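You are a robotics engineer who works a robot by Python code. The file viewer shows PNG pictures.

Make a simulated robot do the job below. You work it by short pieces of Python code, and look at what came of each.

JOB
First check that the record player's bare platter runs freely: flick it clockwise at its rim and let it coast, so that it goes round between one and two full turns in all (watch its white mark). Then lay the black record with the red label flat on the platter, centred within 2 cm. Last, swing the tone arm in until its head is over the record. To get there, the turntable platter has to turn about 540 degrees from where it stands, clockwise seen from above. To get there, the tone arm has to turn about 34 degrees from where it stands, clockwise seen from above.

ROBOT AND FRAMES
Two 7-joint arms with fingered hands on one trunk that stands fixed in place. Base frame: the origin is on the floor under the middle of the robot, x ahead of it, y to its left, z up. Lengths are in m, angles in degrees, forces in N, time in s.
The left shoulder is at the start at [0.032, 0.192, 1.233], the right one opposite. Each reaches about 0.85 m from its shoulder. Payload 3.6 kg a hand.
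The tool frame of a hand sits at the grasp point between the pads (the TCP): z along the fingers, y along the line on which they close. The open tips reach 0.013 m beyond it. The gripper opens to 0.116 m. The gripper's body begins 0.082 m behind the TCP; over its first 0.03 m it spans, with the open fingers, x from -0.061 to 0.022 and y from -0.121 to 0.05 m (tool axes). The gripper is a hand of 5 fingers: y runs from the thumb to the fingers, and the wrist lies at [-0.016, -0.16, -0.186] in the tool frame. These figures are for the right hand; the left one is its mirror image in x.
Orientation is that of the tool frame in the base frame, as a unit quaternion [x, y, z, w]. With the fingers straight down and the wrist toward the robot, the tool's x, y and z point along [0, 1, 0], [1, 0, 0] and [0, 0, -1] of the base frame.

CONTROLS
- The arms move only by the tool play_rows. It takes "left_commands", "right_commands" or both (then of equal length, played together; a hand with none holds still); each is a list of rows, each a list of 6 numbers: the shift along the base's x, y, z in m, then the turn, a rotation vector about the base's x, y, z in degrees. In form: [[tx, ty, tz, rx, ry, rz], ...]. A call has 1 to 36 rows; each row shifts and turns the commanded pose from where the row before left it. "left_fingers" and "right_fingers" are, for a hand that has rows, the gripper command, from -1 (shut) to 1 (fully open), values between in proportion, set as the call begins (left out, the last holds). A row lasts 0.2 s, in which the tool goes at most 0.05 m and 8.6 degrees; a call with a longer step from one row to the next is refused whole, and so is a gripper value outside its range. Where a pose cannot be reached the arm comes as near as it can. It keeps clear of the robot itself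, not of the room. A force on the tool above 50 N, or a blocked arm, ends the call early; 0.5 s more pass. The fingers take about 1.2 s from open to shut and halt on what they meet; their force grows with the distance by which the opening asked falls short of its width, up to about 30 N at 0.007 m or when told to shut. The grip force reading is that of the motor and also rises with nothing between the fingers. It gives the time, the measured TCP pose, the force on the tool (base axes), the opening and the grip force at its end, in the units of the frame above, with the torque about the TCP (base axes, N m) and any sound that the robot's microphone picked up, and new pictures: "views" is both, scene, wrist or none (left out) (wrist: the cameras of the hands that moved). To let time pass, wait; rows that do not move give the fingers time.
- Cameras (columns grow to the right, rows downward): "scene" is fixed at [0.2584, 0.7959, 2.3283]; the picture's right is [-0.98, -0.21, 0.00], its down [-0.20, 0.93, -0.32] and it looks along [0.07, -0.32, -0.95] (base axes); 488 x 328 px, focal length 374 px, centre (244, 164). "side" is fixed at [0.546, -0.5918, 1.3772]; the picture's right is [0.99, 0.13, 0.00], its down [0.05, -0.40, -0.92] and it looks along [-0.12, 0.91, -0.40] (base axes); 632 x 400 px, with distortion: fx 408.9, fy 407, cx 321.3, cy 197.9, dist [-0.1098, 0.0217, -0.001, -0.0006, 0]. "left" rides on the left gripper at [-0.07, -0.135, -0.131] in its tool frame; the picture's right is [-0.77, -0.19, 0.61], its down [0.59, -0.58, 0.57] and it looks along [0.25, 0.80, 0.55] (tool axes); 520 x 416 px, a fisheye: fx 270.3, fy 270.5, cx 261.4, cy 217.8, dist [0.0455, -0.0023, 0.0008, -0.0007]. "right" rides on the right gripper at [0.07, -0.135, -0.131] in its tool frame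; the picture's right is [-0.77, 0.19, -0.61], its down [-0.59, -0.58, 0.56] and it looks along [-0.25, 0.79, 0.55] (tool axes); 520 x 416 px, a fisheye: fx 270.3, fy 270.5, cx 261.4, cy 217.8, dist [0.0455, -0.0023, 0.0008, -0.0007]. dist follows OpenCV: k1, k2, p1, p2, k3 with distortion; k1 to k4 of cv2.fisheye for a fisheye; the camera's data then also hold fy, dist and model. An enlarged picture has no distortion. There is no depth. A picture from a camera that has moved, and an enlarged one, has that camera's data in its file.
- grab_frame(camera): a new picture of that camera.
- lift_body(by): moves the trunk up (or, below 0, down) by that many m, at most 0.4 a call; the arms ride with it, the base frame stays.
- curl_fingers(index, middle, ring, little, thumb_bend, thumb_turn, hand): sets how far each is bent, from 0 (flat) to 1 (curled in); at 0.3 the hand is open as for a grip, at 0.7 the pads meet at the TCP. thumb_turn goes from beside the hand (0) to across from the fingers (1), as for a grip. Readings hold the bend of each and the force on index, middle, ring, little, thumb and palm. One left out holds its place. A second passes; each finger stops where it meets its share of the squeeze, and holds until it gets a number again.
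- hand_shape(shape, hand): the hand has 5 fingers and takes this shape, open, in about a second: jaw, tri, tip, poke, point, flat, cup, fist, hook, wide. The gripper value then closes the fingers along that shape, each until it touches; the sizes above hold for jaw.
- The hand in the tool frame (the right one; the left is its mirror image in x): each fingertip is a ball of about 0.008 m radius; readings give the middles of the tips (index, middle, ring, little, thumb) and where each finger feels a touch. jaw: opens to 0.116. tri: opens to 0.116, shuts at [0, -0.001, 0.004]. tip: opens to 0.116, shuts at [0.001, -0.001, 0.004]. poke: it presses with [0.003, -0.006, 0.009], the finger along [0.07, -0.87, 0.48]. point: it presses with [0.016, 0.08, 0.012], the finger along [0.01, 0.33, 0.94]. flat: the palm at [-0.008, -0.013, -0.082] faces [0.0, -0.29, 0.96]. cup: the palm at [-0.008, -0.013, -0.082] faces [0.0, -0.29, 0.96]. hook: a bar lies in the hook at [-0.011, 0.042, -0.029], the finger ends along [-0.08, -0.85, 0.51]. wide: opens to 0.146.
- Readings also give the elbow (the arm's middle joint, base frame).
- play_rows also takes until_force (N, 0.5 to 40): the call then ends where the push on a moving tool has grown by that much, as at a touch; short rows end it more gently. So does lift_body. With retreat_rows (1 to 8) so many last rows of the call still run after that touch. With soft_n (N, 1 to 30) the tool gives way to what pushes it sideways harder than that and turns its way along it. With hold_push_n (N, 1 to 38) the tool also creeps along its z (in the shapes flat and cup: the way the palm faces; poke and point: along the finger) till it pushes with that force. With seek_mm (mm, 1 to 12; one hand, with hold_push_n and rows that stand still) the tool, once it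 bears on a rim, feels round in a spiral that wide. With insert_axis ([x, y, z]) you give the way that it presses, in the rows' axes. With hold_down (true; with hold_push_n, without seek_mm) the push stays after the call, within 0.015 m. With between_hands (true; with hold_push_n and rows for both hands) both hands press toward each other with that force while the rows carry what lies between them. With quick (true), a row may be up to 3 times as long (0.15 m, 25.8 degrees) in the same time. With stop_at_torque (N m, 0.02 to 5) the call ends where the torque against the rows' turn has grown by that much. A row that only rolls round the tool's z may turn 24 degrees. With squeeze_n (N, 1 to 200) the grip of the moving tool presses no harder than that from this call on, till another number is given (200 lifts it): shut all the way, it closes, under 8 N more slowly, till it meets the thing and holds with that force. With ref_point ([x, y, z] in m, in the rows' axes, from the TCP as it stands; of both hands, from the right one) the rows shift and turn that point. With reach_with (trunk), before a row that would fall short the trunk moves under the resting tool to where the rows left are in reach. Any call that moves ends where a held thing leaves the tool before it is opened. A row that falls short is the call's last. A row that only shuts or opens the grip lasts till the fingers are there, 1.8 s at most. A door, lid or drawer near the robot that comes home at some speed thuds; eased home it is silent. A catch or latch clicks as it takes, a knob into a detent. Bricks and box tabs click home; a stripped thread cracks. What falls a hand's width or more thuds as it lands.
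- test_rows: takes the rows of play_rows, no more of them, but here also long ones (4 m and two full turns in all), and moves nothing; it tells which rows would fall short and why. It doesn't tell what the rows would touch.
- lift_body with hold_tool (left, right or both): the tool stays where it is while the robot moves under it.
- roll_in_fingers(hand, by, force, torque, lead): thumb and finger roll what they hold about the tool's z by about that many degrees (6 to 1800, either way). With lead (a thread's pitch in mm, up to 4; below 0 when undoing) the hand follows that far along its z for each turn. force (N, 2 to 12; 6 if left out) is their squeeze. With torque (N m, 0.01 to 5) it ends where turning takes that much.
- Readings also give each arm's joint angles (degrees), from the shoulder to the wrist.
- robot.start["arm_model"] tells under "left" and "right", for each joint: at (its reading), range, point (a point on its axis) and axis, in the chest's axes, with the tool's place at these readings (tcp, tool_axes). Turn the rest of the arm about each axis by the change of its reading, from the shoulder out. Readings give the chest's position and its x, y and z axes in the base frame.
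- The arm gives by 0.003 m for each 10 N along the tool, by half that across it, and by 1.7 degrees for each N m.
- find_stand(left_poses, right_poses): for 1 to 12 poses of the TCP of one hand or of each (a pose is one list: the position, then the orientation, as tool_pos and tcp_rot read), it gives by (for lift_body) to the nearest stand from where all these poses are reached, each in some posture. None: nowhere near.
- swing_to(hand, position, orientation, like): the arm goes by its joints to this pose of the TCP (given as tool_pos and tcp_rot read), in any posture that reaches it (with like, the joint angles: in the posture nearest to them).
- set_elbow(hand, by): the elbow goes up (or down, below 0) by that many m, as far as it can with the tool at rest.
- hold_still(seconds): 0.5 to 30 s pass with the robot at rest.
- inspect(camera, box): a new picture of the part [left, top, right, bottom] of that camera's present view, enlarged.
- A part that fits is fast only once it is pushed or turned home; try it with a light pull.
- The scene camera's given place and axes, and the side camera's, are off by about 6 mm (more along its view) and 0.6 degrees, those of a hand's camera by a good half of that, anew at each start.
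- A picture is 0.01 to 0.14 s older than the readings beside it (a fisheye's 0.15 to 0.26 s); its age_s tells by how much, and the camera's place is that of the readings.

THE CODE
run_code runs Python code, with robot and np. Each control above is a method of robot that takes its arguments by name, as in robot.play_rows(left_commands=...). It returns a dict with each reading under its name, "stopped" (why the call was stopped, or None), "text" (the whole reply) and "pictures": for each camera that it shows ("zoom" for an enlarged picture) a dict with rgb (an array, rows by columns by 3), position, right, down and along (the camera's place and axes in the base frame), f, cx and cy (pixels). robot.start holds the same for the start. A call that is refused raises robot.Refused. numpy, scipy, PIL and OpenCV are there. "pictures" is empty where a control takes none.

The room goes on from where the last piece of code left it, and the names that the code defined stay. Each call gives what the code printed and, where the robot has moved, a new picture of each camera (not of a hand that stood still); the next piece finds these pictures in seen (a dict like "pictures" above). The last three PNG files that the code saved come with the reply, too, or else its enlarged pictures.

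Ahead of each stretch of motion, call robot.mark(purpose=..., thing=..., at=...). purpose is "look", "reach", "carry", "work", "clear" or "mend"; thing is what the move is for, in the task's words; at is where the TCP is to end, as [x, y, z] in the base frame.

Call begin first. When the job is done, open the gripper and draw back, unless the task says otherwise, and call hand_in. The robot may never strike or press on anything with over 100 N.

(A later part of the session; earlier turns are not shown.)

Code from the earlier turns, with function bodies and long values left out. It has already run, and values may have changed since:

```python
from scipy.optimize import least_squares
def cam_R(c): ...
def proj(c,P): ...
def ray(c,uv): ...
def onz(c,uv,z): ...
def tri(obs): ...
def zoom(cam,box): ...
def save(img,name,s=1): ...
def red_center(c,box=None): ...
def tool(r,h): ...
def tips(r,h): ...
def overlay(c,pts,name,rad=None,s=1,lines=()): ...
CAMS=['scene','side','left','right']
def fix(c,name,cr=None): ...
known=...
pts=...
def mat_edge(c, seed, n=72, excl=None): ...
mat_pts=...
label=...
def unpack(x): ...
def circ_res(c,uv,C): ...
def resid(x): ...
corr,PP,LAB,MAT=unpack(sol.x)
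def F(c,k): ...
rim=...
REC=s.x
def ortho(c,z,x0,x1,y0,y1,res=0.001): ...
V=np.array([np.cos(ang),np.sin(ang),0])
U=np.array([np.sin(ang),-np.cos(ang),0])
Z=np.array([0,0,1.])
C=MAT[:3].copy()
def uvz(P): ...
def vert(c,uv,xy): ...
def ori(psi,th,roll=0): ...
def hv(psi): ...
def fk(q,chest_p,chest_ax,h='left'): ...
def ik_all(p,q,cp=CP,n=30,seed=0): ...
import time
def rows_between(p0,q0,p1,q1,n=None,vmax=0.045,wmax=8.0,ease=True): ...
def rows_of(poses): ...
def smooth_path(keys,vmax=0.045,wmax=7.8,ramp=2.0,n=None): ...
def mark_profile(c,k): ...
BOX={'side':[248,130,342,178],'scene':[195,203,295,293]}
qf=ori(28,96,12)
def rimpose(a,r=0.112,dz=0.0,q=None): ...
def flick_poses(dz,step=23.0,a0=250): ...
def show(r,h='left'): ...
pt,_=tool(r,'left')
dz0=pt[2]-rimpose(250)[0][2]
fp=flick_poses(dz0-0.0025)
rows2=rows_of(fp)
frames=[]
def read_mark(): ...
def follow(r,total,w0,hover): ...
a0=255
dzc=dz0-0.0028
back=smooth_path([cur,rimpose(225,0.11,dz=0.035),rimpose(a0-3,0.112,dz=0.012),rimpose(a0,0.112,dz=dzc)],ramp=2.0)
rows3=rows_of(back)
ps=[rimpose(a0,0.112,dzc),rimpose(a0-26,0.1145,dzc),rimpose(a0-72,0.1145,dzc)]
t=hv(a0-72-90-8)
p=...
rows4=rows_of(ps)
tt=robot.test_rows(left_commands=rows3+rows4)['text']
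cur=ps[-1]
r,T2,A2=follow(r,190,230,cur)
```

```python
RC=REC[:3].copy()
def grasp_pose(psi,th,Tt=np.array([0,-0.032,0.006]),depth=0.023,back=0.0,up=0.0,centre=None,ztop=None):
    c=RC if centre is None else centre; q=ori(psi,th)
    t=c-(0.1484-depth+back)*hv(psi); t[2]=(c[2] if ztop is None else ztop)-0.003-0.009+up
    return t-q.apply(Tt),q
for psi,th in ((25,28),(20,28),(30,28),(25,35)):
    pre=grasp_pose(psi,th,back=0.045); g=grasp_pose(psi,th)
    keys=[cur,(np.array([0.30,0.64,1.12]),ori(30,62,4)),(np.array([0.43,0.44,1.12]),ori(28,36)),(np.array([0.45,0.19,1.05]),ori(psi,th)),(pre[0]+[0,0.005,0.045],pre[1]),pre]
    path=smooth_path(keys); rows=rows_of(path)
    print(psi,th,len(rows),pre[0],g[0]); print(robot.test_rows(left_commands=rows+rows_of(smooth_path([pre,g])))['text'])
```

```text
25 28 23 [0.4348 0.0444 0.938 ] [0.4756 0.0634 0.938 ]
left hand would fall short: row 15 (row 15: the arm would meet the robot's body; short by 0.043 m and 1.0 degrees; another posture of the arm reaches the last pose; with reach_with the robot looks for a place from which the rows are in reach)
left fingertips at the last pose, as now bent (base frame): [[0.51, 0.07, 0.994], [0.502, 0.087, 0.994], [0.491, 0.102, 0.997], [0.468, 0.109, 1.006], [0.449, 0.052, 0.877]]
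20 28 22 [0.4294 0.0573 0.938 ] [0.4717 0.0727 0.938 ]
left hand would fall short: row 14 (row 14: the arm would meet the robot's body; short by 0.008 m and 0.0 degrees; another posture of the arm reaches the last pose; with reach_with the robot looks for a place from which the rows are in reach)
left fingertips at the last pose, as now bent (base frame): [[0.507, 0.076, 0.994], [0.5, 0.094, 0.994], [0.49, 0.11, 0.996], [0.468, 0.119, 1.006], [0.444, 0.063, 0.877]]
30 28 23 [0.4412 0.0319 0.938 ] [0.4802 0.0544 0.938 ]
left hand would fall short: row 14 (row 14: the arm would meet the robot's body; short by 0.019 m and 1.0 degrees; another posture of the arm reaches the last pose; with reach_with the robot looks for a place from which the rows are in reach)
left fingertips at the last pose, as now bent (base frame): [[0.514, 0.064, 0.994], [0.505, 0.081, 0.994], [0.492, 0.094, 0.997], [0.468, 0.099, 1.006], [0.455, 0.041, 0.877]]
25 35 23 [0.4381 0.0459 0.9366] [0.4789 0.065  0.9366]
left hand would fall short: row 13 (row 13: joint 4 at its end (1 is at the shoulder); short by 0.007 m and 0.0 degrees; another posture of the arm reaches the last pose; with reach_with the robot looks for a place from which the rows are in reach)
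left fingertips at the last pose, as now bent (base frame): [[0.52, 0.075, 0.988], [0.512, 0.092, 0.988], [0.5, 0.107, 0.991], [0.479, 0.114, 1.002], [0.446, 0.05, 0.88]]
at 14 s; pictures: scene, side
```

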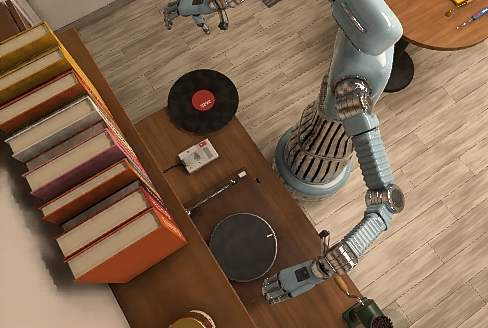

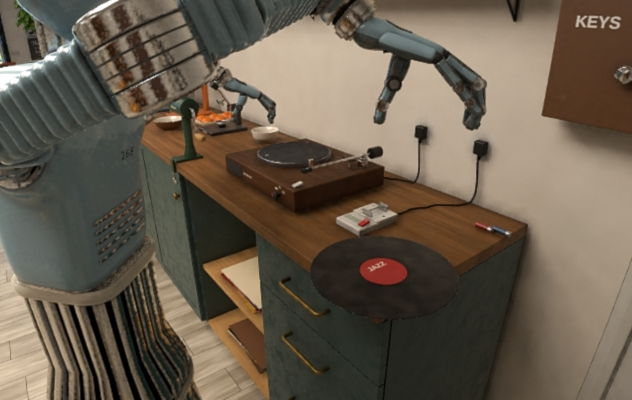

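```python
WR=np.array([0.016,-0.16,-0.186])
def tr_(rows):
    t=robot.test_rows(left_commands=[[float(x) for x in r_] for r_ in rows])['text']; return t.split('\n')[0]
t0=time.time()
for psi,th in ((25,28),(20,28),(15,30)):
  for nm,mid in {
   'A':[((0.30,0.64,1.12),(20,62,4)),((0.48,0.46,1.12),(10,36,0)),((0.53,0.22,1.06),(10,30,0))],
   'B':[((0.32,0.64,1.12),(30,55,4)),((0.50,0.50,1.12),(30,28,0)),((0.55,0.25,1.06),(30,28,0))],
   'C':[((0.30,0.60,1.12),(10,62,4)),((0.47,0.38,1.10),(-5,36,0)),((0.50,0.15,1.04),(0,30,0))],
   }.items():
    pre=grasp_pose(psi,th,back=0.04); g=grasp_pose(psi,th)
    keys=[cur]+[(np.array(p),ori(*o)) for p,o in mid]+[(pre[0]+[0.005,0.005,0.06],pre[1]),pre]
    path=smooth_path(keys); rows=rows_of(path)
    print(psi,th,nm,len(rows),tr_(rows+rows_of(smooth_path([pre,g]))))
print(time.time()-t0)
for i,(p,q) in enumerate(path): print(i,np.round(p,2),np.round(p+q.apply(WR),2))
```

```text
25 28 A 24 left hand would fall short: row 17 (row 17: the arm would meet the robot's body; short by 0.011 m and 0.0 degrees; another posture of the arm reaches the last pose; with reach_with the robot looks for a place from which the rows are in reach)
25 28 B 25 left hand would fall short: row 15, 16, 17, 18, 19, 20, 21, 22, 23, 24 (row 15: the arm would meet the robot's body; short by 0.031 m and 0.0 degrees; another posture of the arm reaches the last pose; with reach_with the robot looks for a place from which the rows are in reach)
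25 28 C 24 left hand would fall short: row 19 (row 19: the arm would meet the robot's body; short by 0.024 m and 3.0 degrees; another posture of the arm reaches the last pose; with reach_with the robot looks for a place from which the rows are in reach)
20 28 A 24 left hand would fall short: row 17 (row 17: the arm would meet the robot's body; short by 0.005 m and 0.0 degrees; another posture of the arm reaches the last pose; with reach_with the robot looks for a place from which the rows are in reach)
20 28 B 25 left hand would fall short: row 15, 16, 17, 18, 19, 20, 21, 22, 23, 24 (row 15: the arm would meet the robot's body; short by 0.026 m and 0.0 degrees; another posture of the arm reaches the last pose; with reach_with the robot looks for a place from which the rows are in reach)
20 28 C 23 left hand would fall short: row 19 (row 19: the arm would meet the robot's body; short by 0.038 m and 6.0 degrees; another posture of the arm reaches the last pose; with reach_with the robot looks for a place from which the rows are in reach)
15 30 A 24 left hand would fall short: row 18 (row 18: the arm would meet the robot's body; short by 0.044 m and 1.0 degrees; another posture of the arm reaches the last pose; with reach_with the robot looks for a place from which the rows are in reach)
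15 30 B 25 left hand would fall short: row 15, 16, 17, 18, 19, 20, 21, 22, 23, 24 (row 15: the arm would meet the robot's body; short by 0.021 m and 0.0 degrees; another posture of the arm reaches the last pose; with reach_with the robot looks for a place from which the rows are in reach)
15 30 C 23 left hand would fall short: row 19 (row 19: the arm would meet the robot's body; short by 0.031 m and 3.0 degrees; another posture of the arm reaches the last pose; with reach_with the robot looks for a place from which the rows are in reach)
9.000156879425049
0 [0.13 0.76 1.07] [0.02 0.67 1.27]
1 [0.14 0.75 1.08] [0.02 0.67 1.27]
2 [0.17 0.73 1.09] [0.02 0.65 1.27]
3 [0.2 0.7 1.1] [0.03 0.63 1.26]
4 [0.23 0.67 1.11] [0.04 0.61 1.25]
5 [0.26 0.64 1.12] [0.05 0.59 1.24]
6 [0.29 0.61 1.12] [0.07 0.58 1.22]
7 [0.32 0.58 1.12] [0.09 0.56 1.2 ]
8 [0.35 0.55 1.12] [0.11 0.53 1.18]
9 [0.38 0.52 1.12] [0.14 0.51 1.16]
10 [0.41 0.48 1.11] [0.17 0.49 1.14]
11 [0.44 0.45 1.11] [0.19 0.47 1.12]
12 [0.46 0.41 1.1 ] [0.21 0.44 1.1 ]
13 [0.47 0.37 1.1 ] [0.23 0.41 1.08]
14 [0.48 0.33 1.09] [0.24 0.36 1.07]
15 [0.49 0.29 1.08] [0.25 0.32 1.05]
16 [0.49 0.24 1.07] [0.25 0.27 1.04]
17 [0.5  0.2  1.06] [0.26 0.22 1.02]
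18 [0.5  0.16 1.04] [0.26 0.18 1.  ]
19 [0.49 0.12 1.03] [0.25 0.12 0.98]
20 [0.46 0.09 1.02] [0.22 0.07 0.97]
21 [0.43 0.08 0.99] [0.2  0.03 0.94]
22 [0.43 0.07 0.96] [0.19 0.03 0.91]
23 [0.43 0.07 0.94] [0.19 0.03 0.89]
at 14 s; pictures: scene, side
```

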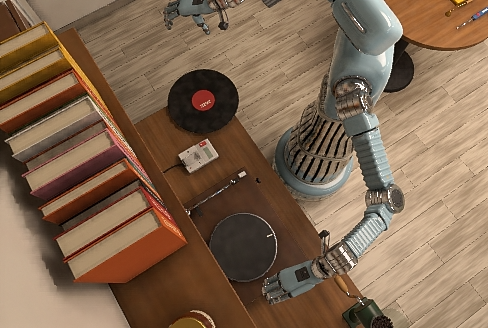

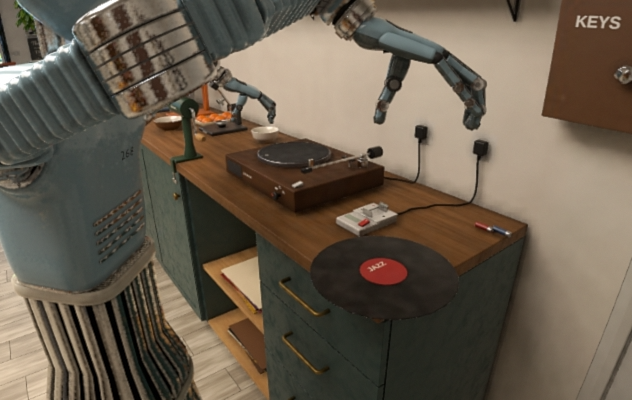

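```python
def thin(path,k=2): 
    return path[::k]+([path[-1]] if (len(path)-1)%k else [])
for psi,th in ((25,28),(30,28),(25,20),(25,36)):
  for nm,mid in {
   'D':[((0.32,0.66,1.09),(28,90,6)),((0.52,0.48,1.09),(28,75,0)),((0.54,0.24,1.04),(28,55,0))],
   'E':[((0.30,0.64,1.09),(28,88,6)),((0.47,0.45,1.09),(28,72,0)),((0.49,0.22,1.04),(28,50,0))],
   'F':[((0.30,0.64,1.09),(20,88,6)),((0.47,0.42,1.09),(15,72,0)),((0.48,0.19,1.03),(20,50,0))],
   }.items():
    pre=grasp_pose(psi,th,back=0.04); g=grasp_pose(psi,th)
    keys=[cur]+[(np.array(p),ori(*o)) for p,o in mid]+[(pre[0]+[0.005,0.01,0.06],ori(psi,th+3)),pre]
    path=smooth_path(keys); rows=rows_of(path)
    print(psi,th,nm,len(rows),tr_(rows+rows_of(smooth_path([pre,g]))))
```

```text
25 28 D 25 every row is in reach
25 28 E 23 every row is in reach
25 28 F 23 left hand would fall short: row 15, 16, 17, 18, 19, 20, 21 (row 15: joint 4 at its end (1 is at the shoulder); short by 0.044 m and 4.0 degrees; another posture of the arm reaches the last pose; with reach_with the robot looks for a place from which the rows are in reach)
30 28 D 25 every row is in reach
30 28 E 23 every row is in reach
30 28 F 23 left hand would fall short: row 14, 15, 16, 17, 18, 19, 20, 21 (row 14: joint 4 at its end (1 is at the shoulder); short by 0.01 m and 1.0 degrees; another posture of the arm reaches the last pose; with reach_with the robot looks for a place from which the rows are in reach)
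25 20 D 25 every row is in reach
25 20 E 23 every row is in reach
25 20 F 23 left hand would fall short: row 14, 15, 16, 17, 18, 19, 20, 21 (row 14: joint 4 at its end (1 is at the shoulder); short by 0.01 m and 1.0 degrees; another posture of the arm reaches the last pose; with reach_with the robot looks for a place from which the rows are in reach)
25 36 D 25 every row is in reach
25 36 E 23 every row is in reach
25 36 F 23 left hand would fall short: row 15, 16, 17, 18, 19, 20, 21 (row 15: joint 4 at its end (1 is at the shoulder); short by 0.042 m and 4.0 degrees; another posture of the arm reaches the last pose; with reach_with the robot looks for a place from which the rows are in reach)
at 14 s; pictures: scene, side
```

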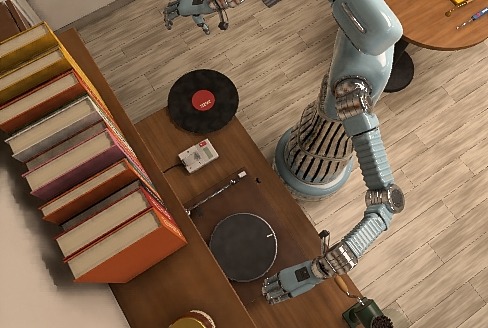

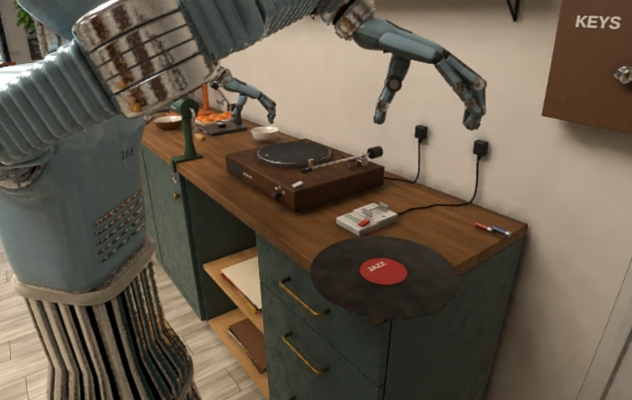

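```python
psi,th=28,28
pre=grasp_pose(psi,th,back=0.04,up=0.005); g=grasp_pose(psi,th)
midE=[((0.30,0.64,1.09),(28,88,6)),((0.47,0.45,1.09),(28,72,0)),((0.49,0.22,1.04),(28,50,0))]
keys=[cur]+[(np.array(p),ori(*o)) for p,o in midE]+[(pre[0]+[0.004,0.008,0.06],ori(psi,th+3)),pre]
pathE=smooth_path(keys); rowsE=rows_of(pathE); print(len(rowsE),tr_(rowsE))
pl=grasp_pose(44.5,th,centre=C,ztop=0.992+0.004,back=0.005)
for nm,mid in {
 'a':[((0.47,0.08,1.0),28),((0.44,0.25,1.07),35),((0.33,0.45,1.09),42)],
 'b':[((0.48,0.08,1.0),28),((0.48,0.27,1.07),35),((0.36,0.48,1.09),42)],
 'c':[((0.48,0.08,1.0),28),((0.46,0.30,1.08),45),((0.33,0.50,1.09),50)],
 'd':[((0.48,0.08,1.0),28),((0.48,0.25,1.07),20),((0.36,0.46,1.09),30)],
}.items():
  for dth in (0,-8,8):
    ck=[g]+[(np.array(p),ori(a,th+dth)) for p,a in mid]+[(pl[0]+[0.01,-0.01,0.06],ori(44.5,th+dth)),(pl[0],ori(44.5,th+dth)),(pl[0]-0.06*V,ori(44.5,th+dth))]
    rr=rowsE+rows_of([pre]+ck); print(nm,dth,len(rr),tr_(rr))
```

```text
23 every row is in reach
a 0 30 every row is in reach
a -8 30 every row is in reach
a 8 30 left hand would fall short: row 27, 28, 29, 30 (row 27: joint 4 at its end (1 is at the shoulder); short by 0.166 m and 5.0 degrees; another posture of the arm reaches the last pose; with reach_with the robot looks for a place from which the rows are in reach)
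b 0 30 every row is in reach
b -8 30 every row is in reach
b 8 30 every row is in reach
c 0 30 every row is in reach
c -8 30 every row is in reach
c 8 30 every row is in reach
d 0 30 every row is in reach
d -8 30 every row is in reach
d 8 30 every row is in reach
at 14 s; pictures: scene, side
```

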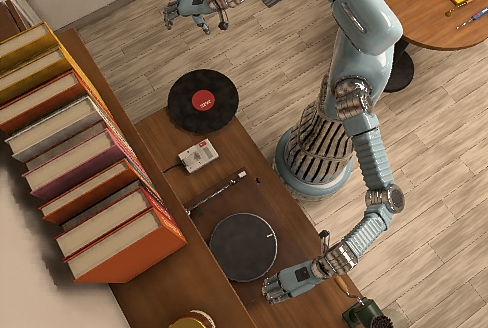

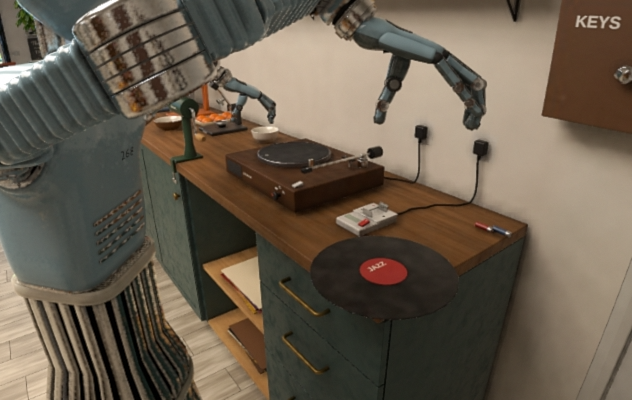

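```python
robot.mark(purpose='reach',thing='the black record with the red label, at its overhanging edge',at=[float(x) for x in pre[0]])
r=robot.play_rows(left_commands=rowsE,left_fingers=0.28); cur=pre; show(r); print(pre[0],pre[1].as_quat()); print(tips(r,'left'))
zq=zoom('side',[205,205,375,315]); overlay(F(zq,'side'),tips(r,'left'),'a.png',0.008,s=2)
```

```text
t 19.1 stopped None
  tool_pos [0.4427, 0.0383, 0.943]
  tcp_rot [0.44, 0.735, 0.441, 0.266]
  force [1.1, -0.4, -0.4]
  ft_torque [0.0, 0.03, 0.01]
  opening 0.0747
  bend [0.44, 0.45, 0.44, 0.45, 0.44, 0.99]
  finger forces [0.0, 0.0, 0.0, 0.0, 0.0, 0.1]
  fingertips [[-0.0076, 0.0453, 0.0048], [0.0101, 0.0448, 0.0037], [0.0269, 0.0464, -0.0002], [0.0439, 0.0484, -0.0157], [0.0009, -0.0455, 0.0055]]
  joint angles [17.6, 9.4, -68.4, 91.7, -94.3, -100.7, 88.8]
  elbow [0.1283, 0.2134, 0.9328]
[0.4429 0.0392 0.943 ] [0.4415 0.7347 0.4415 0.2653]
[[0.4687 0.0437 0.9808]
 [0.4593 0.0587 0.9808]
 [0.449  0.0723 0.984 ]
 [0.4298 0.0813 0.993 ]
 [0.4278 0.0312 0.9002]]
at 19 s; pictures: scene, left, side, a.png
```

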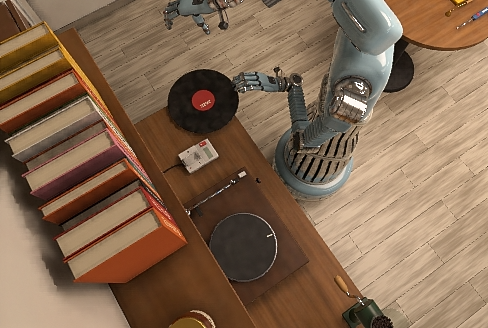

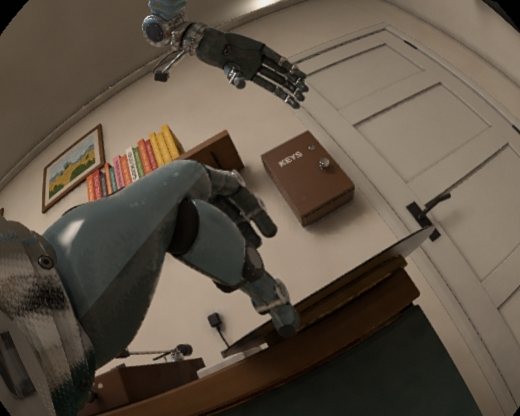

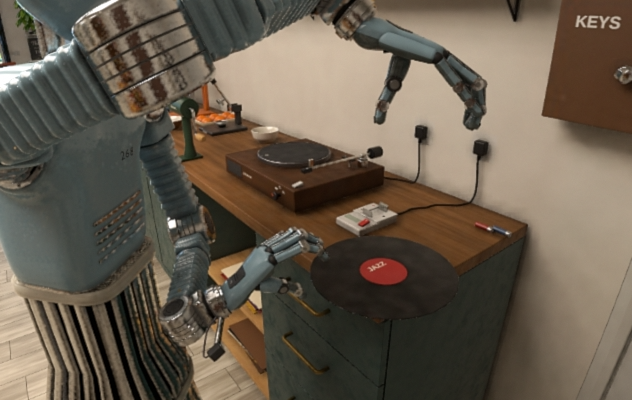

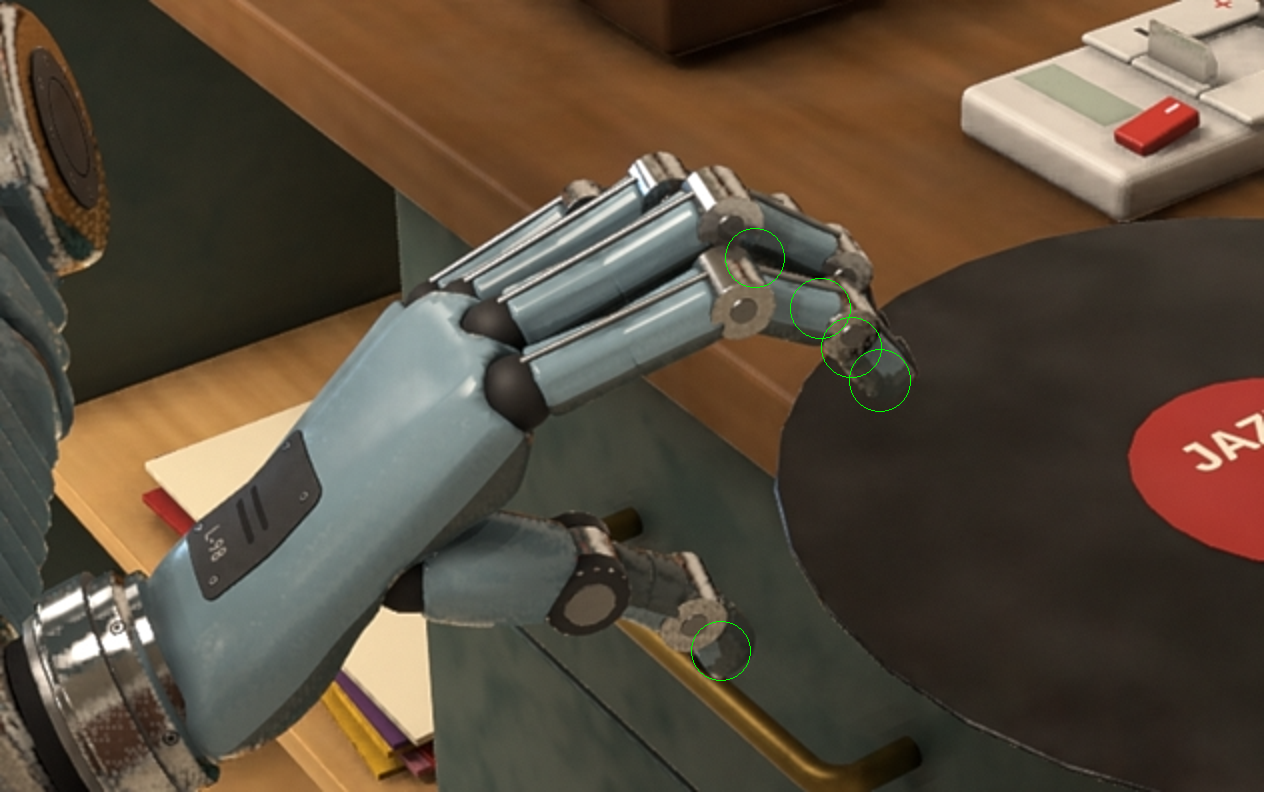

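```python
zu=zoom('left',[210,200,450,370]); zth=zoom('left',[200,220,330,350]); zsc=zoom('scene',[215,55,305,115])
rs=r
save(zu['rgb'],'a.png',2); overlay(F(zth,'left'),tips(r,'left'),'b.png',0.008); overlay(F(zsc,'scene'),tips(r,'left'),'c.png',0.008,s=2)
```

```text
at 19 s; pictures: a.png, b.png, c.png
```

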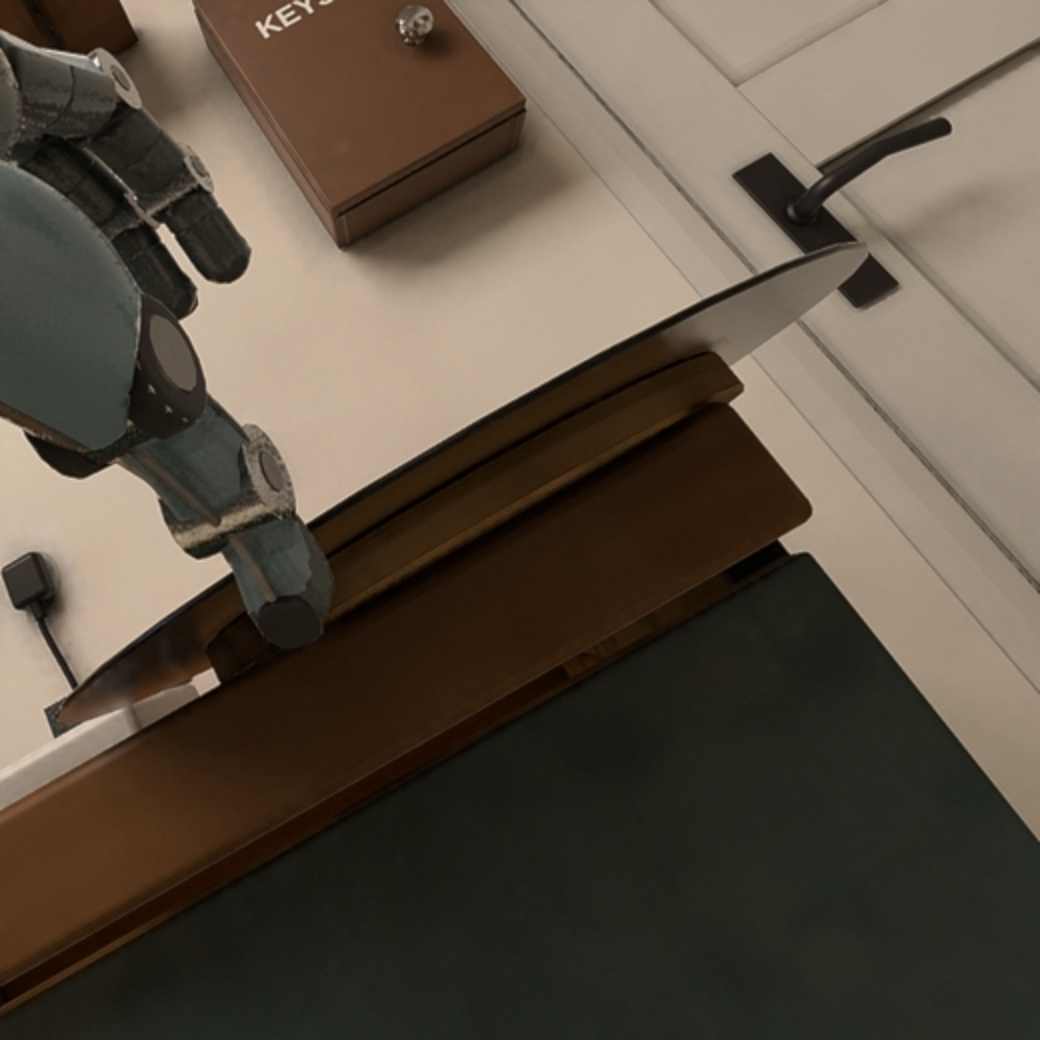

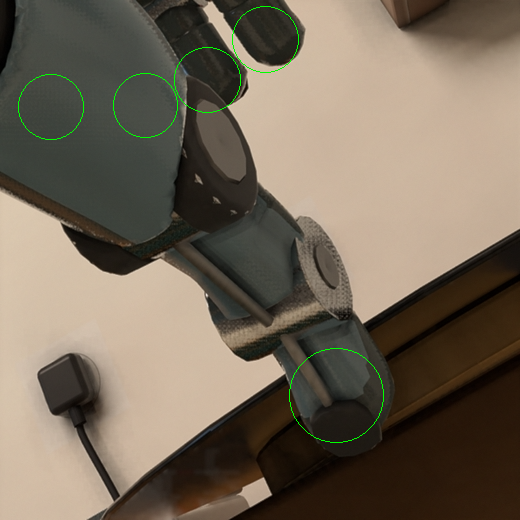

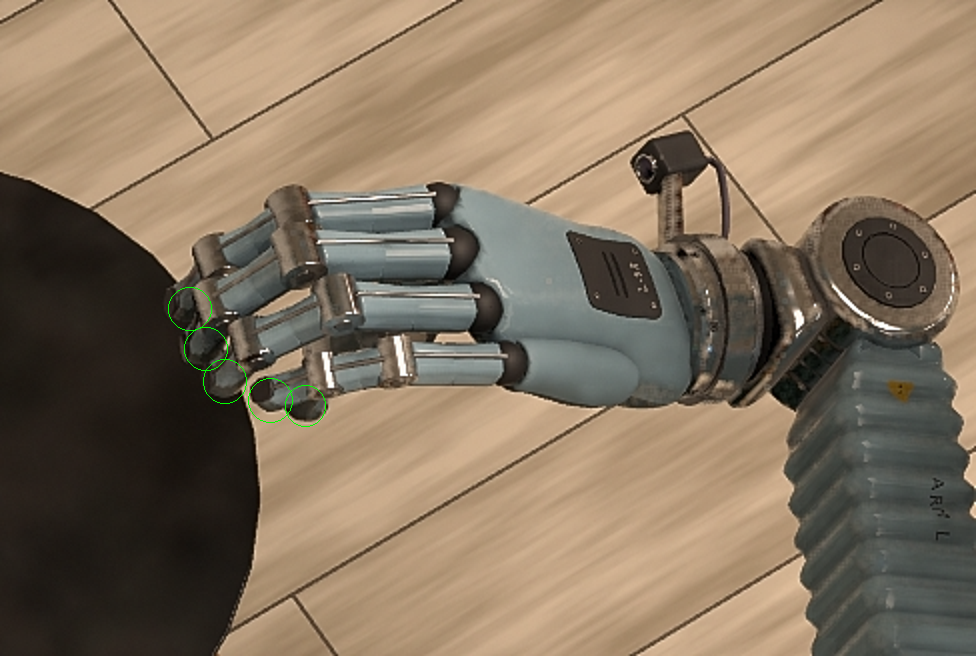

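```python
p,q=tool(rs,'left')
def intool(P): return q.inv().apply(np.array(P)-p)
def inrec(P):
    P=np.atleast_2d(P); h=hv(psi); l=hv(psi+90); return np.c_[(P-RC)@h+0.1484,(P-RC)@l,P[:,2]]
for nm,a,b in (('IP disc',(346,312.5),(328,265)),('MCP disc',(294,300),(222,140))):
    P,e=tri([(F(zq,'side'),a),(F(zth,'left'),b)]); print(nm,intool(P),inrec(P),e)
print('tip',inrec(tips(rs,'left')))
# joint centres: side-camera barrel middles
for nm,a,b in (('IP',(347,301),(278,290)),('MCP',(293,287),(160,182)),('tip',(361,324),(338,398))):
    P,e=tri([(F(zq,'side'),a),(F(zth,'left'),b)]); print(nm,intool(P),inrec(P),e)
def circle(c,rad,z=None,a0=0,a1=360,n=120):
    a=np.radians(np.linspace(a0,a1,n)); return np.c_[c[0]+rad*np.cos(a),c[1]+rad*np.sin(a),np.full(n,c[2] if z is None else z)]
overlay(F(zu,'left'),[],'a.png',s=2,lines=[circle(RC,0.1484),circle(RC,0.08,0.904,120,300)])
overlay(F(zsc,'scene'),[],'b.png',s=2,lines=[circle(RC,0.1484)])
```

```text
IP disc [-0.0116 -0.0345 -0.0124] [[-0.035  -0.0124  0.9184]] [0.0016 0.0016]
MCP disc [-0.0163 -0.0317 -0.0461] [[-0.0635 -0.0171  0.9367]] [0.0019 0.0019]
tip [[ 0.0176 -0.0081  0.9808]
 [ 0.0164  0.0096  0.9808]
 [ 0.0136  0.0264  0.984 ]
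 [ 0.0009  0.0434  0.993 ]
 [-0.0244  0.0001  0.9002]]
IP [-0.0013 -0.0323 -0.01  ] [[-0.0319 -0.0021  0.9191]] [0.0003 0.0003]
MCP [-0.0041 -0.0305 -0.0443] [[-0.0613 -0.0048  0.9369]] [0.0007 0.0007]
tip [ 0.0014 -0.0452  0.0063] [[-0.0235  0.0006  0.9001]] [0.0003 0.0003]
at 19 s; pictures: a.png, b.png
```

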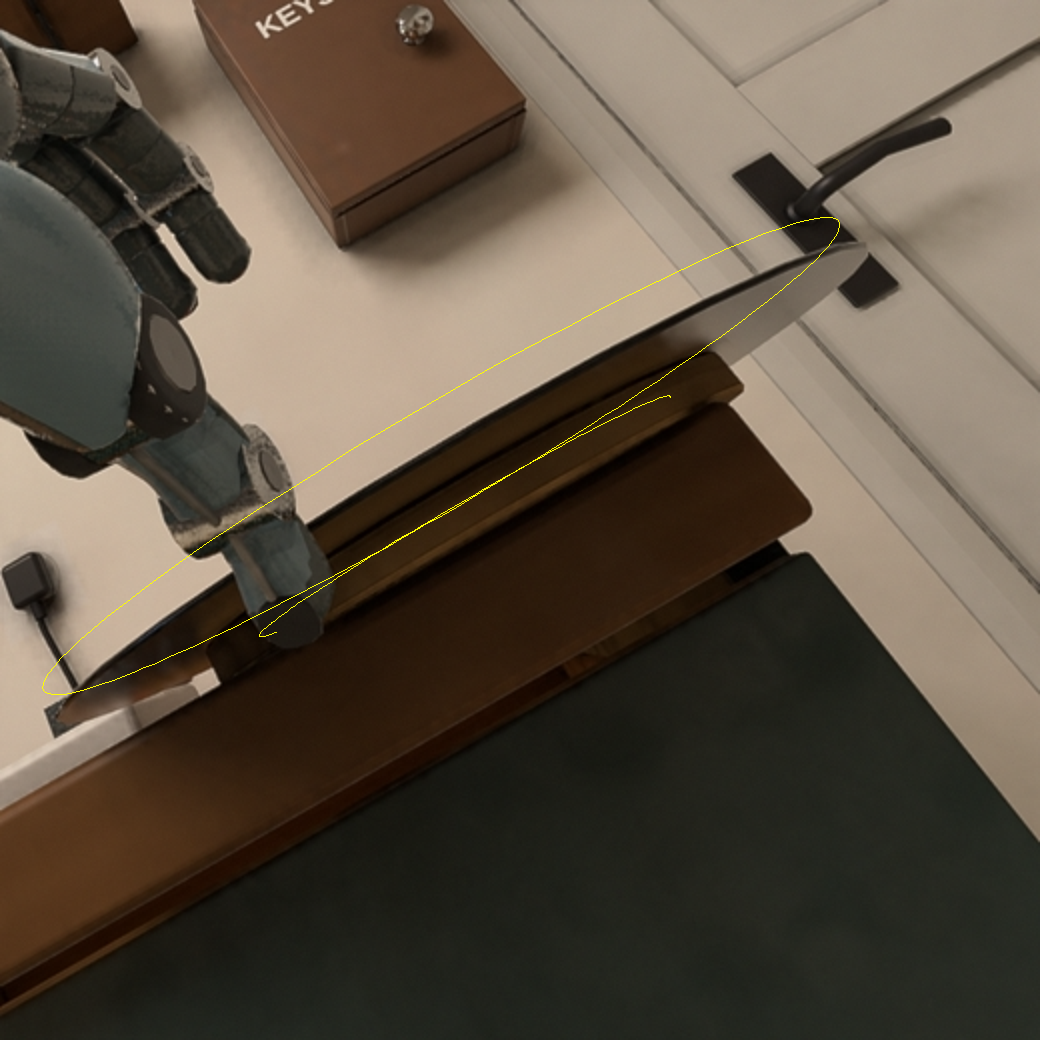

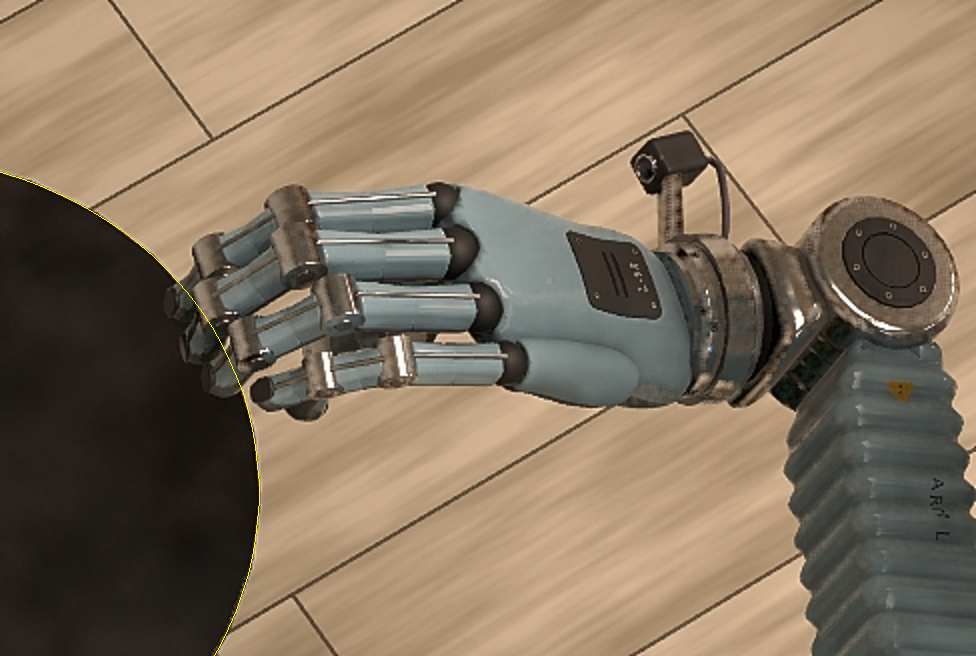

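```python
zk=zoom('left',[90,310,290,410])
def W(u,v,z): return C*[1,1,0]+u*U+v*V+z*Z
lines=[np.array([W(u,-0.2644,0.903) for u in np.linspace(0.1,0.665,20)]),np.array([W(-0.165,-0.166,0.9685),W(0.246,-0.166,0.9685),W(0.246,0.167,0.9685)]),circle(RC,0.1484)]
overlay(F(zk,'left'),[PP['post'],PP['pivot'],PP['btnline']],'a.png',s=2,lines=lines)
zfull=robot.grab_frame(camera='left')['pictures']['left']
overlay(F(zfull,'left'),[PP['post'],PP['pivot']]+list(tips(rs,'right')),'b.png',s=2,lines=lines)
print({k:v for k,v in zfull.items() if k!='rgb'}); print(p+q.apply([-0.07,-0.135,-0.131]))
```

```text
{'position': array([ 0.3182, -0.1062,  0.8846]), 'right': array([ 0.7622, -0.466 , -0.4493]), 'down': array([-0.0747,  0.6261, -0.7761]), 'along': array([0.643 , 0.6251, 0.4424]), 'f': 270.3, 'cx': 261.4, 'cy': 217.8, 'fy': 270.5, 'dist': array([ 0.0455, -0.0023,  0.0008, -0.0007]), 'model': 'fisheye', 'age_s': 0.214}
[ 0.3178 -0.1079  0.8854]
at 19 s; pictures: a.png, b.png
```

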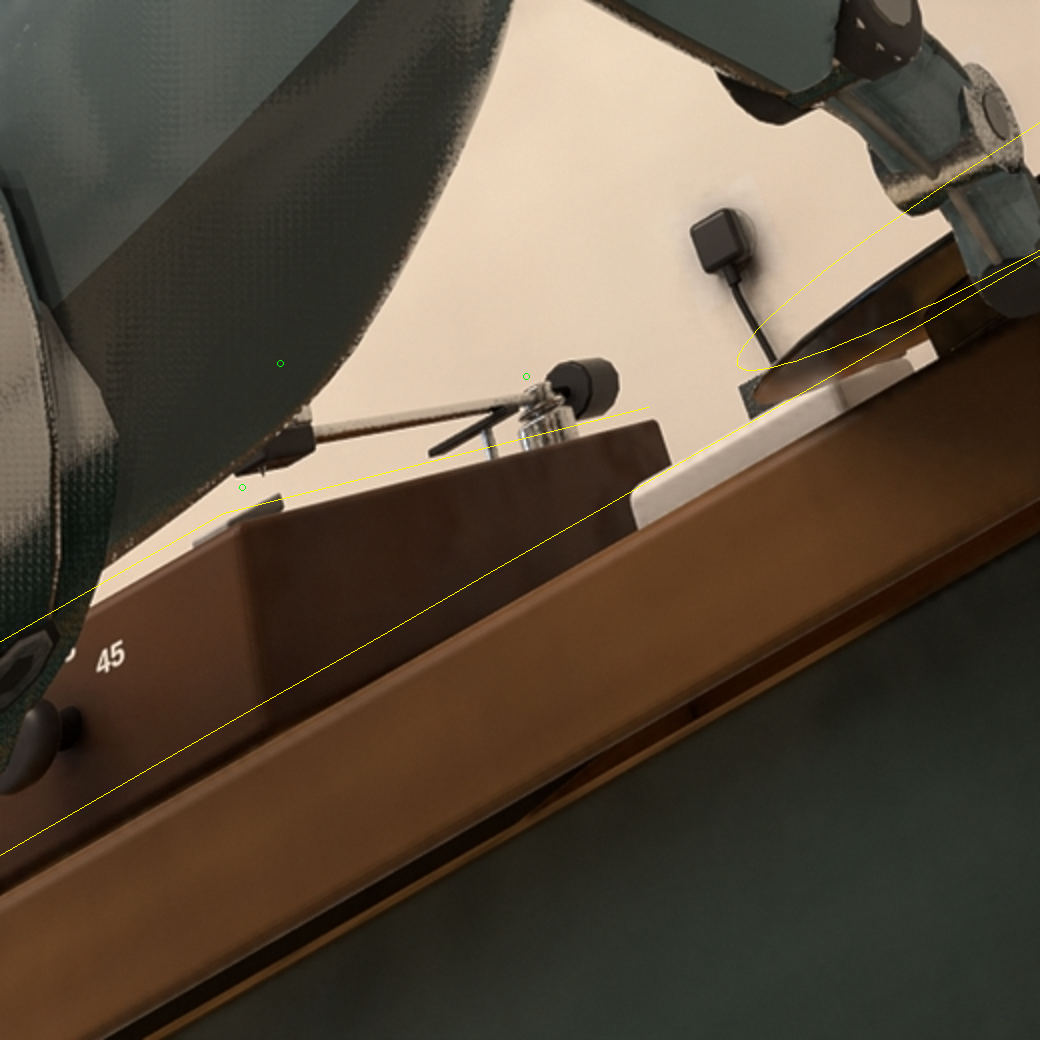

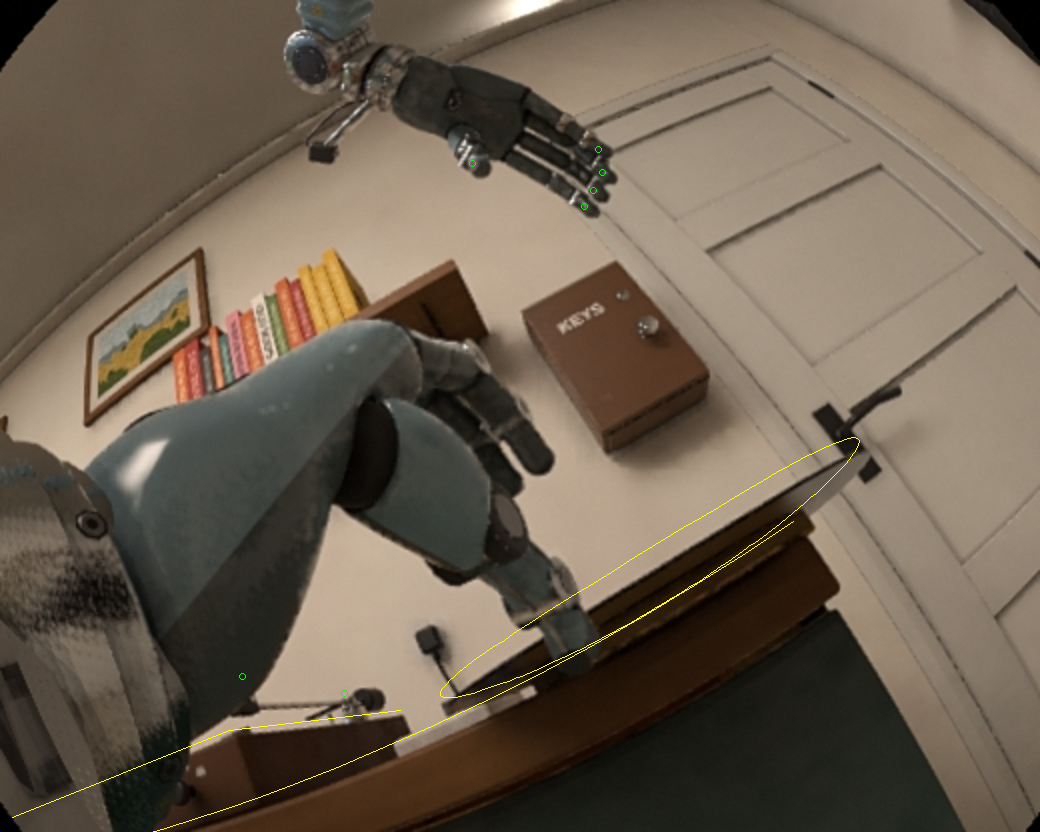

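```python
zrh=zoom('left',[215,60,320,120]); save(zrh['rgb'],'a.png',2); print(proj(F(zrh,'left'),tips(rs,'right'))*2)
zsd=zoom('side',[270,170,345,225]); zsd2=zoom('side',[360,300,410,335])
print(zk['f'],zu['f'],zth['f'])
save(zsd['rgb'],'b.png',1); save(zsd2['rgb'],'c.png',1)
```

```text
[[742.4368 679.767 ]
 [789.5062 595.8211]
 [833.7644 495.8962]
 [822.8926 366.1192]
 [217.1596 450.6508]]
521.8 460.0 985.2
at 19 s; pictures: a.png, b.png, c.png
```

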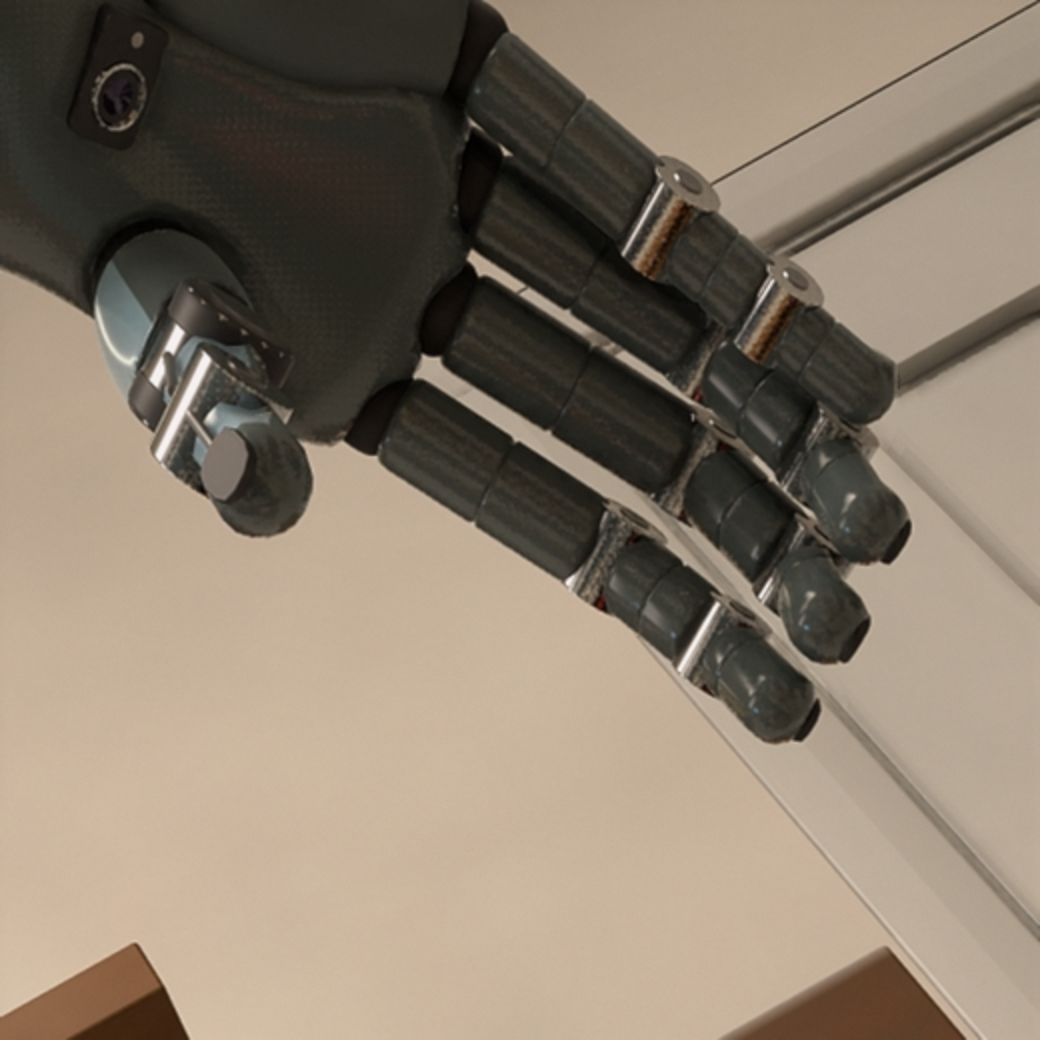

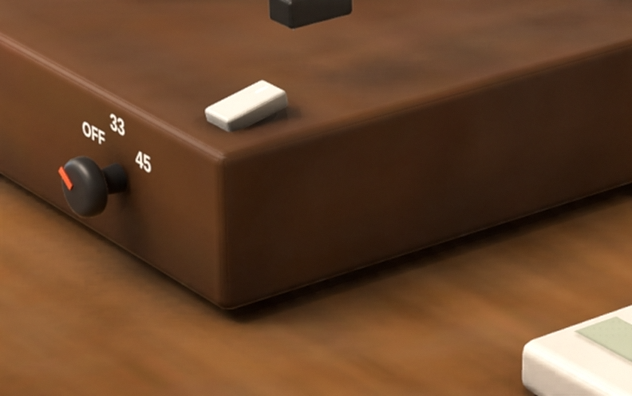

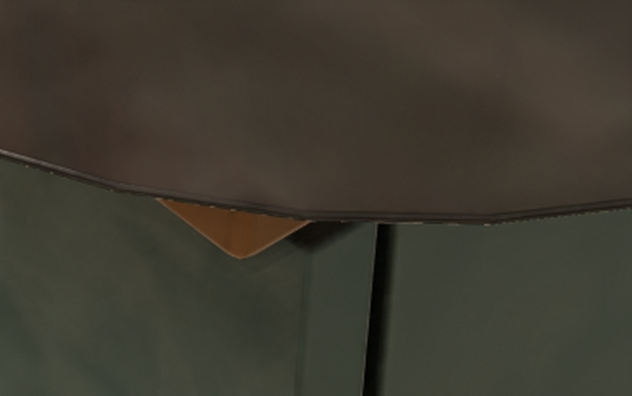

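```python
trr=tips(rs,'right'); tll=tips(rs,'left')
h2=lambda u:(np.array(u,float)+0.5)/2-0.5
known2=known+[(trr[i],zrh,'left2',h2(u),3) for i,u in enumerate([(770,697),(828,618),(866,516),(855,385),(262,487)])]
known2+=[(tll[4],zth,'left2',(340,400),5),(tll[0],zth,'left2',(268,33),5),(tll[4],zq,'side',h2((722,650)),2),(tll[0],zq,'side',h2((880,380)),2),(tll[2],zsc,'scene',h2((222,378)),2),(tll[4],zsc,'scene',h2((306,403)),2)]
pts2=dict(pts); pts2['45']=[(zk,'left2',h2((111,657))),(zsd,'side',(143,161))]; pts2['tcorner']=[(zu,'left2',h2((810,518))),(zsd2,'side',(240,259))]
pts2['pivot']=pts['pivot']+[(zk,'left2',h2((538,385)))]
rim2=dict(rim); rim2['left2']=(zu,[h2(u) for u in [(310,522),(450,437),(600,353),(720,292),(800,257),(75,695),(140,637),(230,575)]])
names2=list(pts2)
def unpack2(x):
    cr={k:x[6*i:6*i+6] for i,k in enumerate(CAMS)}; cr['left2']=cr['left']+x[24:30]
    P={n:x[30+3*i:33+3*i] for i,n in enumerate(names2)}; o=30+3*len(names2)
    return cr,P,x[o:o+4],x[o+4:o+8],x[o+8]
def circ_res2(c,uv,Cc):
    L=proj(c,circle(Cc,Cc[3],n=1441)); uv=np.array(uv,float); out=[]
    for u in uv:
        i=np.argmin(np.linalg.norm(L[:-1]-u,axis=1)); t=L[i+1]-L[i]; t/=np.linalg.norm(t); d=u-L[i]; out.append(d[0]*t[1]-d[1]*t[0])
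    return np.array(out)
def resid2(x):
    cr,P,L,M,rr=unpack2(x); r=[]
    for k in CAMS:
        s=1 if k in('scene','side') else 0.55
        r+=list(cr[k][:3]/np.radians(0.6*s))+list(cr[k][3:]/(np.array([0.006,0.006,0.01])*s))
    r+=list(x[24:27]/np.radians(0.25))+list(x[27:30]/0.001)
    for X,c,k,uv,sg in known2: r+=list((proj(fix(c,k,cr),X)[0]-uv)/sg)
    for n in names2:
        for c,k,uv in pts2[n]: r+=list((proj(fix(c,k,cr),P[n])[0]-uv)/(1.5 if n!='tcorner' else 3))
    for c,k,uv in label: r+=list(circ_res(fix(c,k,cr),uv,L)/3)
    for k,(c,uv) in mat_pts.items(): r+=list(circ_res(fix(c,k,cr),uv,M)/3)
    for k,(c,uv) in rim2.items(): r+=list(circ_res2(fix(c,k,cr),uv,np.r_[L[:2],L[2]-0.0004,rr])/2.5)
    r.append((M[2]-0.9885)/0.0015)
    return np.array(r)
x0=np.r_[np.concatenate([corr[k] for k in CAMS]),np.zeros(6),np.concatenate([tri([(c,uv) for c,k,uv in pts2[n]])[0] for n in names2]),LAB,MAT,0.1484]
sol2=least_squares(resid2,x0,x_scale=0.01,max_nfev=30)
cr2,PP2,LAB2,MAT2,rr2=unpack2(sol2.x)
for k in cr2: print(k,np.degrees(cr2[k][:3]),cr2[k][3:])
for n in names2: print(n,PP2[n],[np.round(proj(fix(c,k,cr2),PP2[n])[0]-uv,1) for c,k,uv in pts2[n]])
print('label',LAB2,rr2,'mat',MAT2,'cost',sol2.cost)
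for X,c,k,uv,sg in known2: print(k,proj(fix(c,k,cr2),X)[0]-uv)
print(circ_res2(fix(zu,'left2',cr2),rim2['left2'][1],np.r_[LAB2[:3],rr2]))
```

```text
scene [ 1.1476  0.1604 -0.0986] [ 0.0002 -0.0001  0.0033]
side [-0.0698 -0.1252  0.1525] [-0.0023 -0.0027 -0.0047]
left [-0.0689  0.3427 -0.0963] [-0.0027 -0.0018 -0.0056]
right [ 0.1985  0.1411 -0.2287] [-0.001  -0.0012 -0.007 ]
left2 [-0.5853  0.781   0.2736] [-0.0032 -0.003  -0.0056]
dot [0.5834 0.3518 0.9241] [array([-0.6,  0.2]), array([ 0.1, -0.6]), array([-0.4,  0.7]), array([ 0.3, -0.6])]
plus [0.5563 0.4154 0.9235] [array([ 0.1, -0.2]), array([0.3, 0. ]), array([-0.1,  0.2])]
redline [0.5396 0.3125 0.9291] [array([0.2, 0.3]), array([ 0.2, -0.2]), array([0.3, 0.1]), array([-0.5, -1.1])]
mark_in [0.355  0.7354 0.9875] [array([0.2, 0.1]), array([-0.2,  0.4]), array([-0.1, -0.5])]
btnline [0.3556 0.4176 0.9795] [array([ 0.1, -0.1]), array([0.1, 0.1])]
pivot [0.5169 0.6007 1.0101] [array([ 0.1, -0.7]), array([0.6, 0.3]), array([0.5, 0.6])]
post [0.3797 0.4626 1.0311] [array([-0.2,  0.2]), array([-0.2, -0.2])]
45 [0.3095 0.4153 0.9484] [array([0.3, 0.1]), array([-0.2, -0.1])]
tcorner [0.5745 0.0119 0.8643] [array([0.4, 0.1]), array([-0. , -0.1])]
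label [0.5814 0.1144 0.9151 0.0476] 0.1493368414857138 mat [0.2916 0.6717 0.9874 0.1146] cost 49.024992045181534
side [-4.388  -2.4378]
scene [ 0.9104 -2.7003]
scene [1.8424 0.3056]
side [ 1.5233 -1.1021]
side [-1.084   0.3431]
left2 [2.3838 1.7156]
left2 [-2.9987 -0.5758]
left2 [0.2262 0.6836]
left2 [0.4149 1.6985]
left2 [-4.8949 -5.9666]
left2 [8.2311 5.1825]
left2 [10.0652 14.0249]
side [ 0.1474 -3.3668]
side [ 0.0702 -3.0456]
scene [ 1.8359 -1.5593]
scene [-0.0697 -1.8957]
[-3.059  -2.6245 -2.0495 -1.447  -0.9833 -4.5582 -3.3049 -3.686 ]
at 19 s; pictures: none, as the robot has not moved
```

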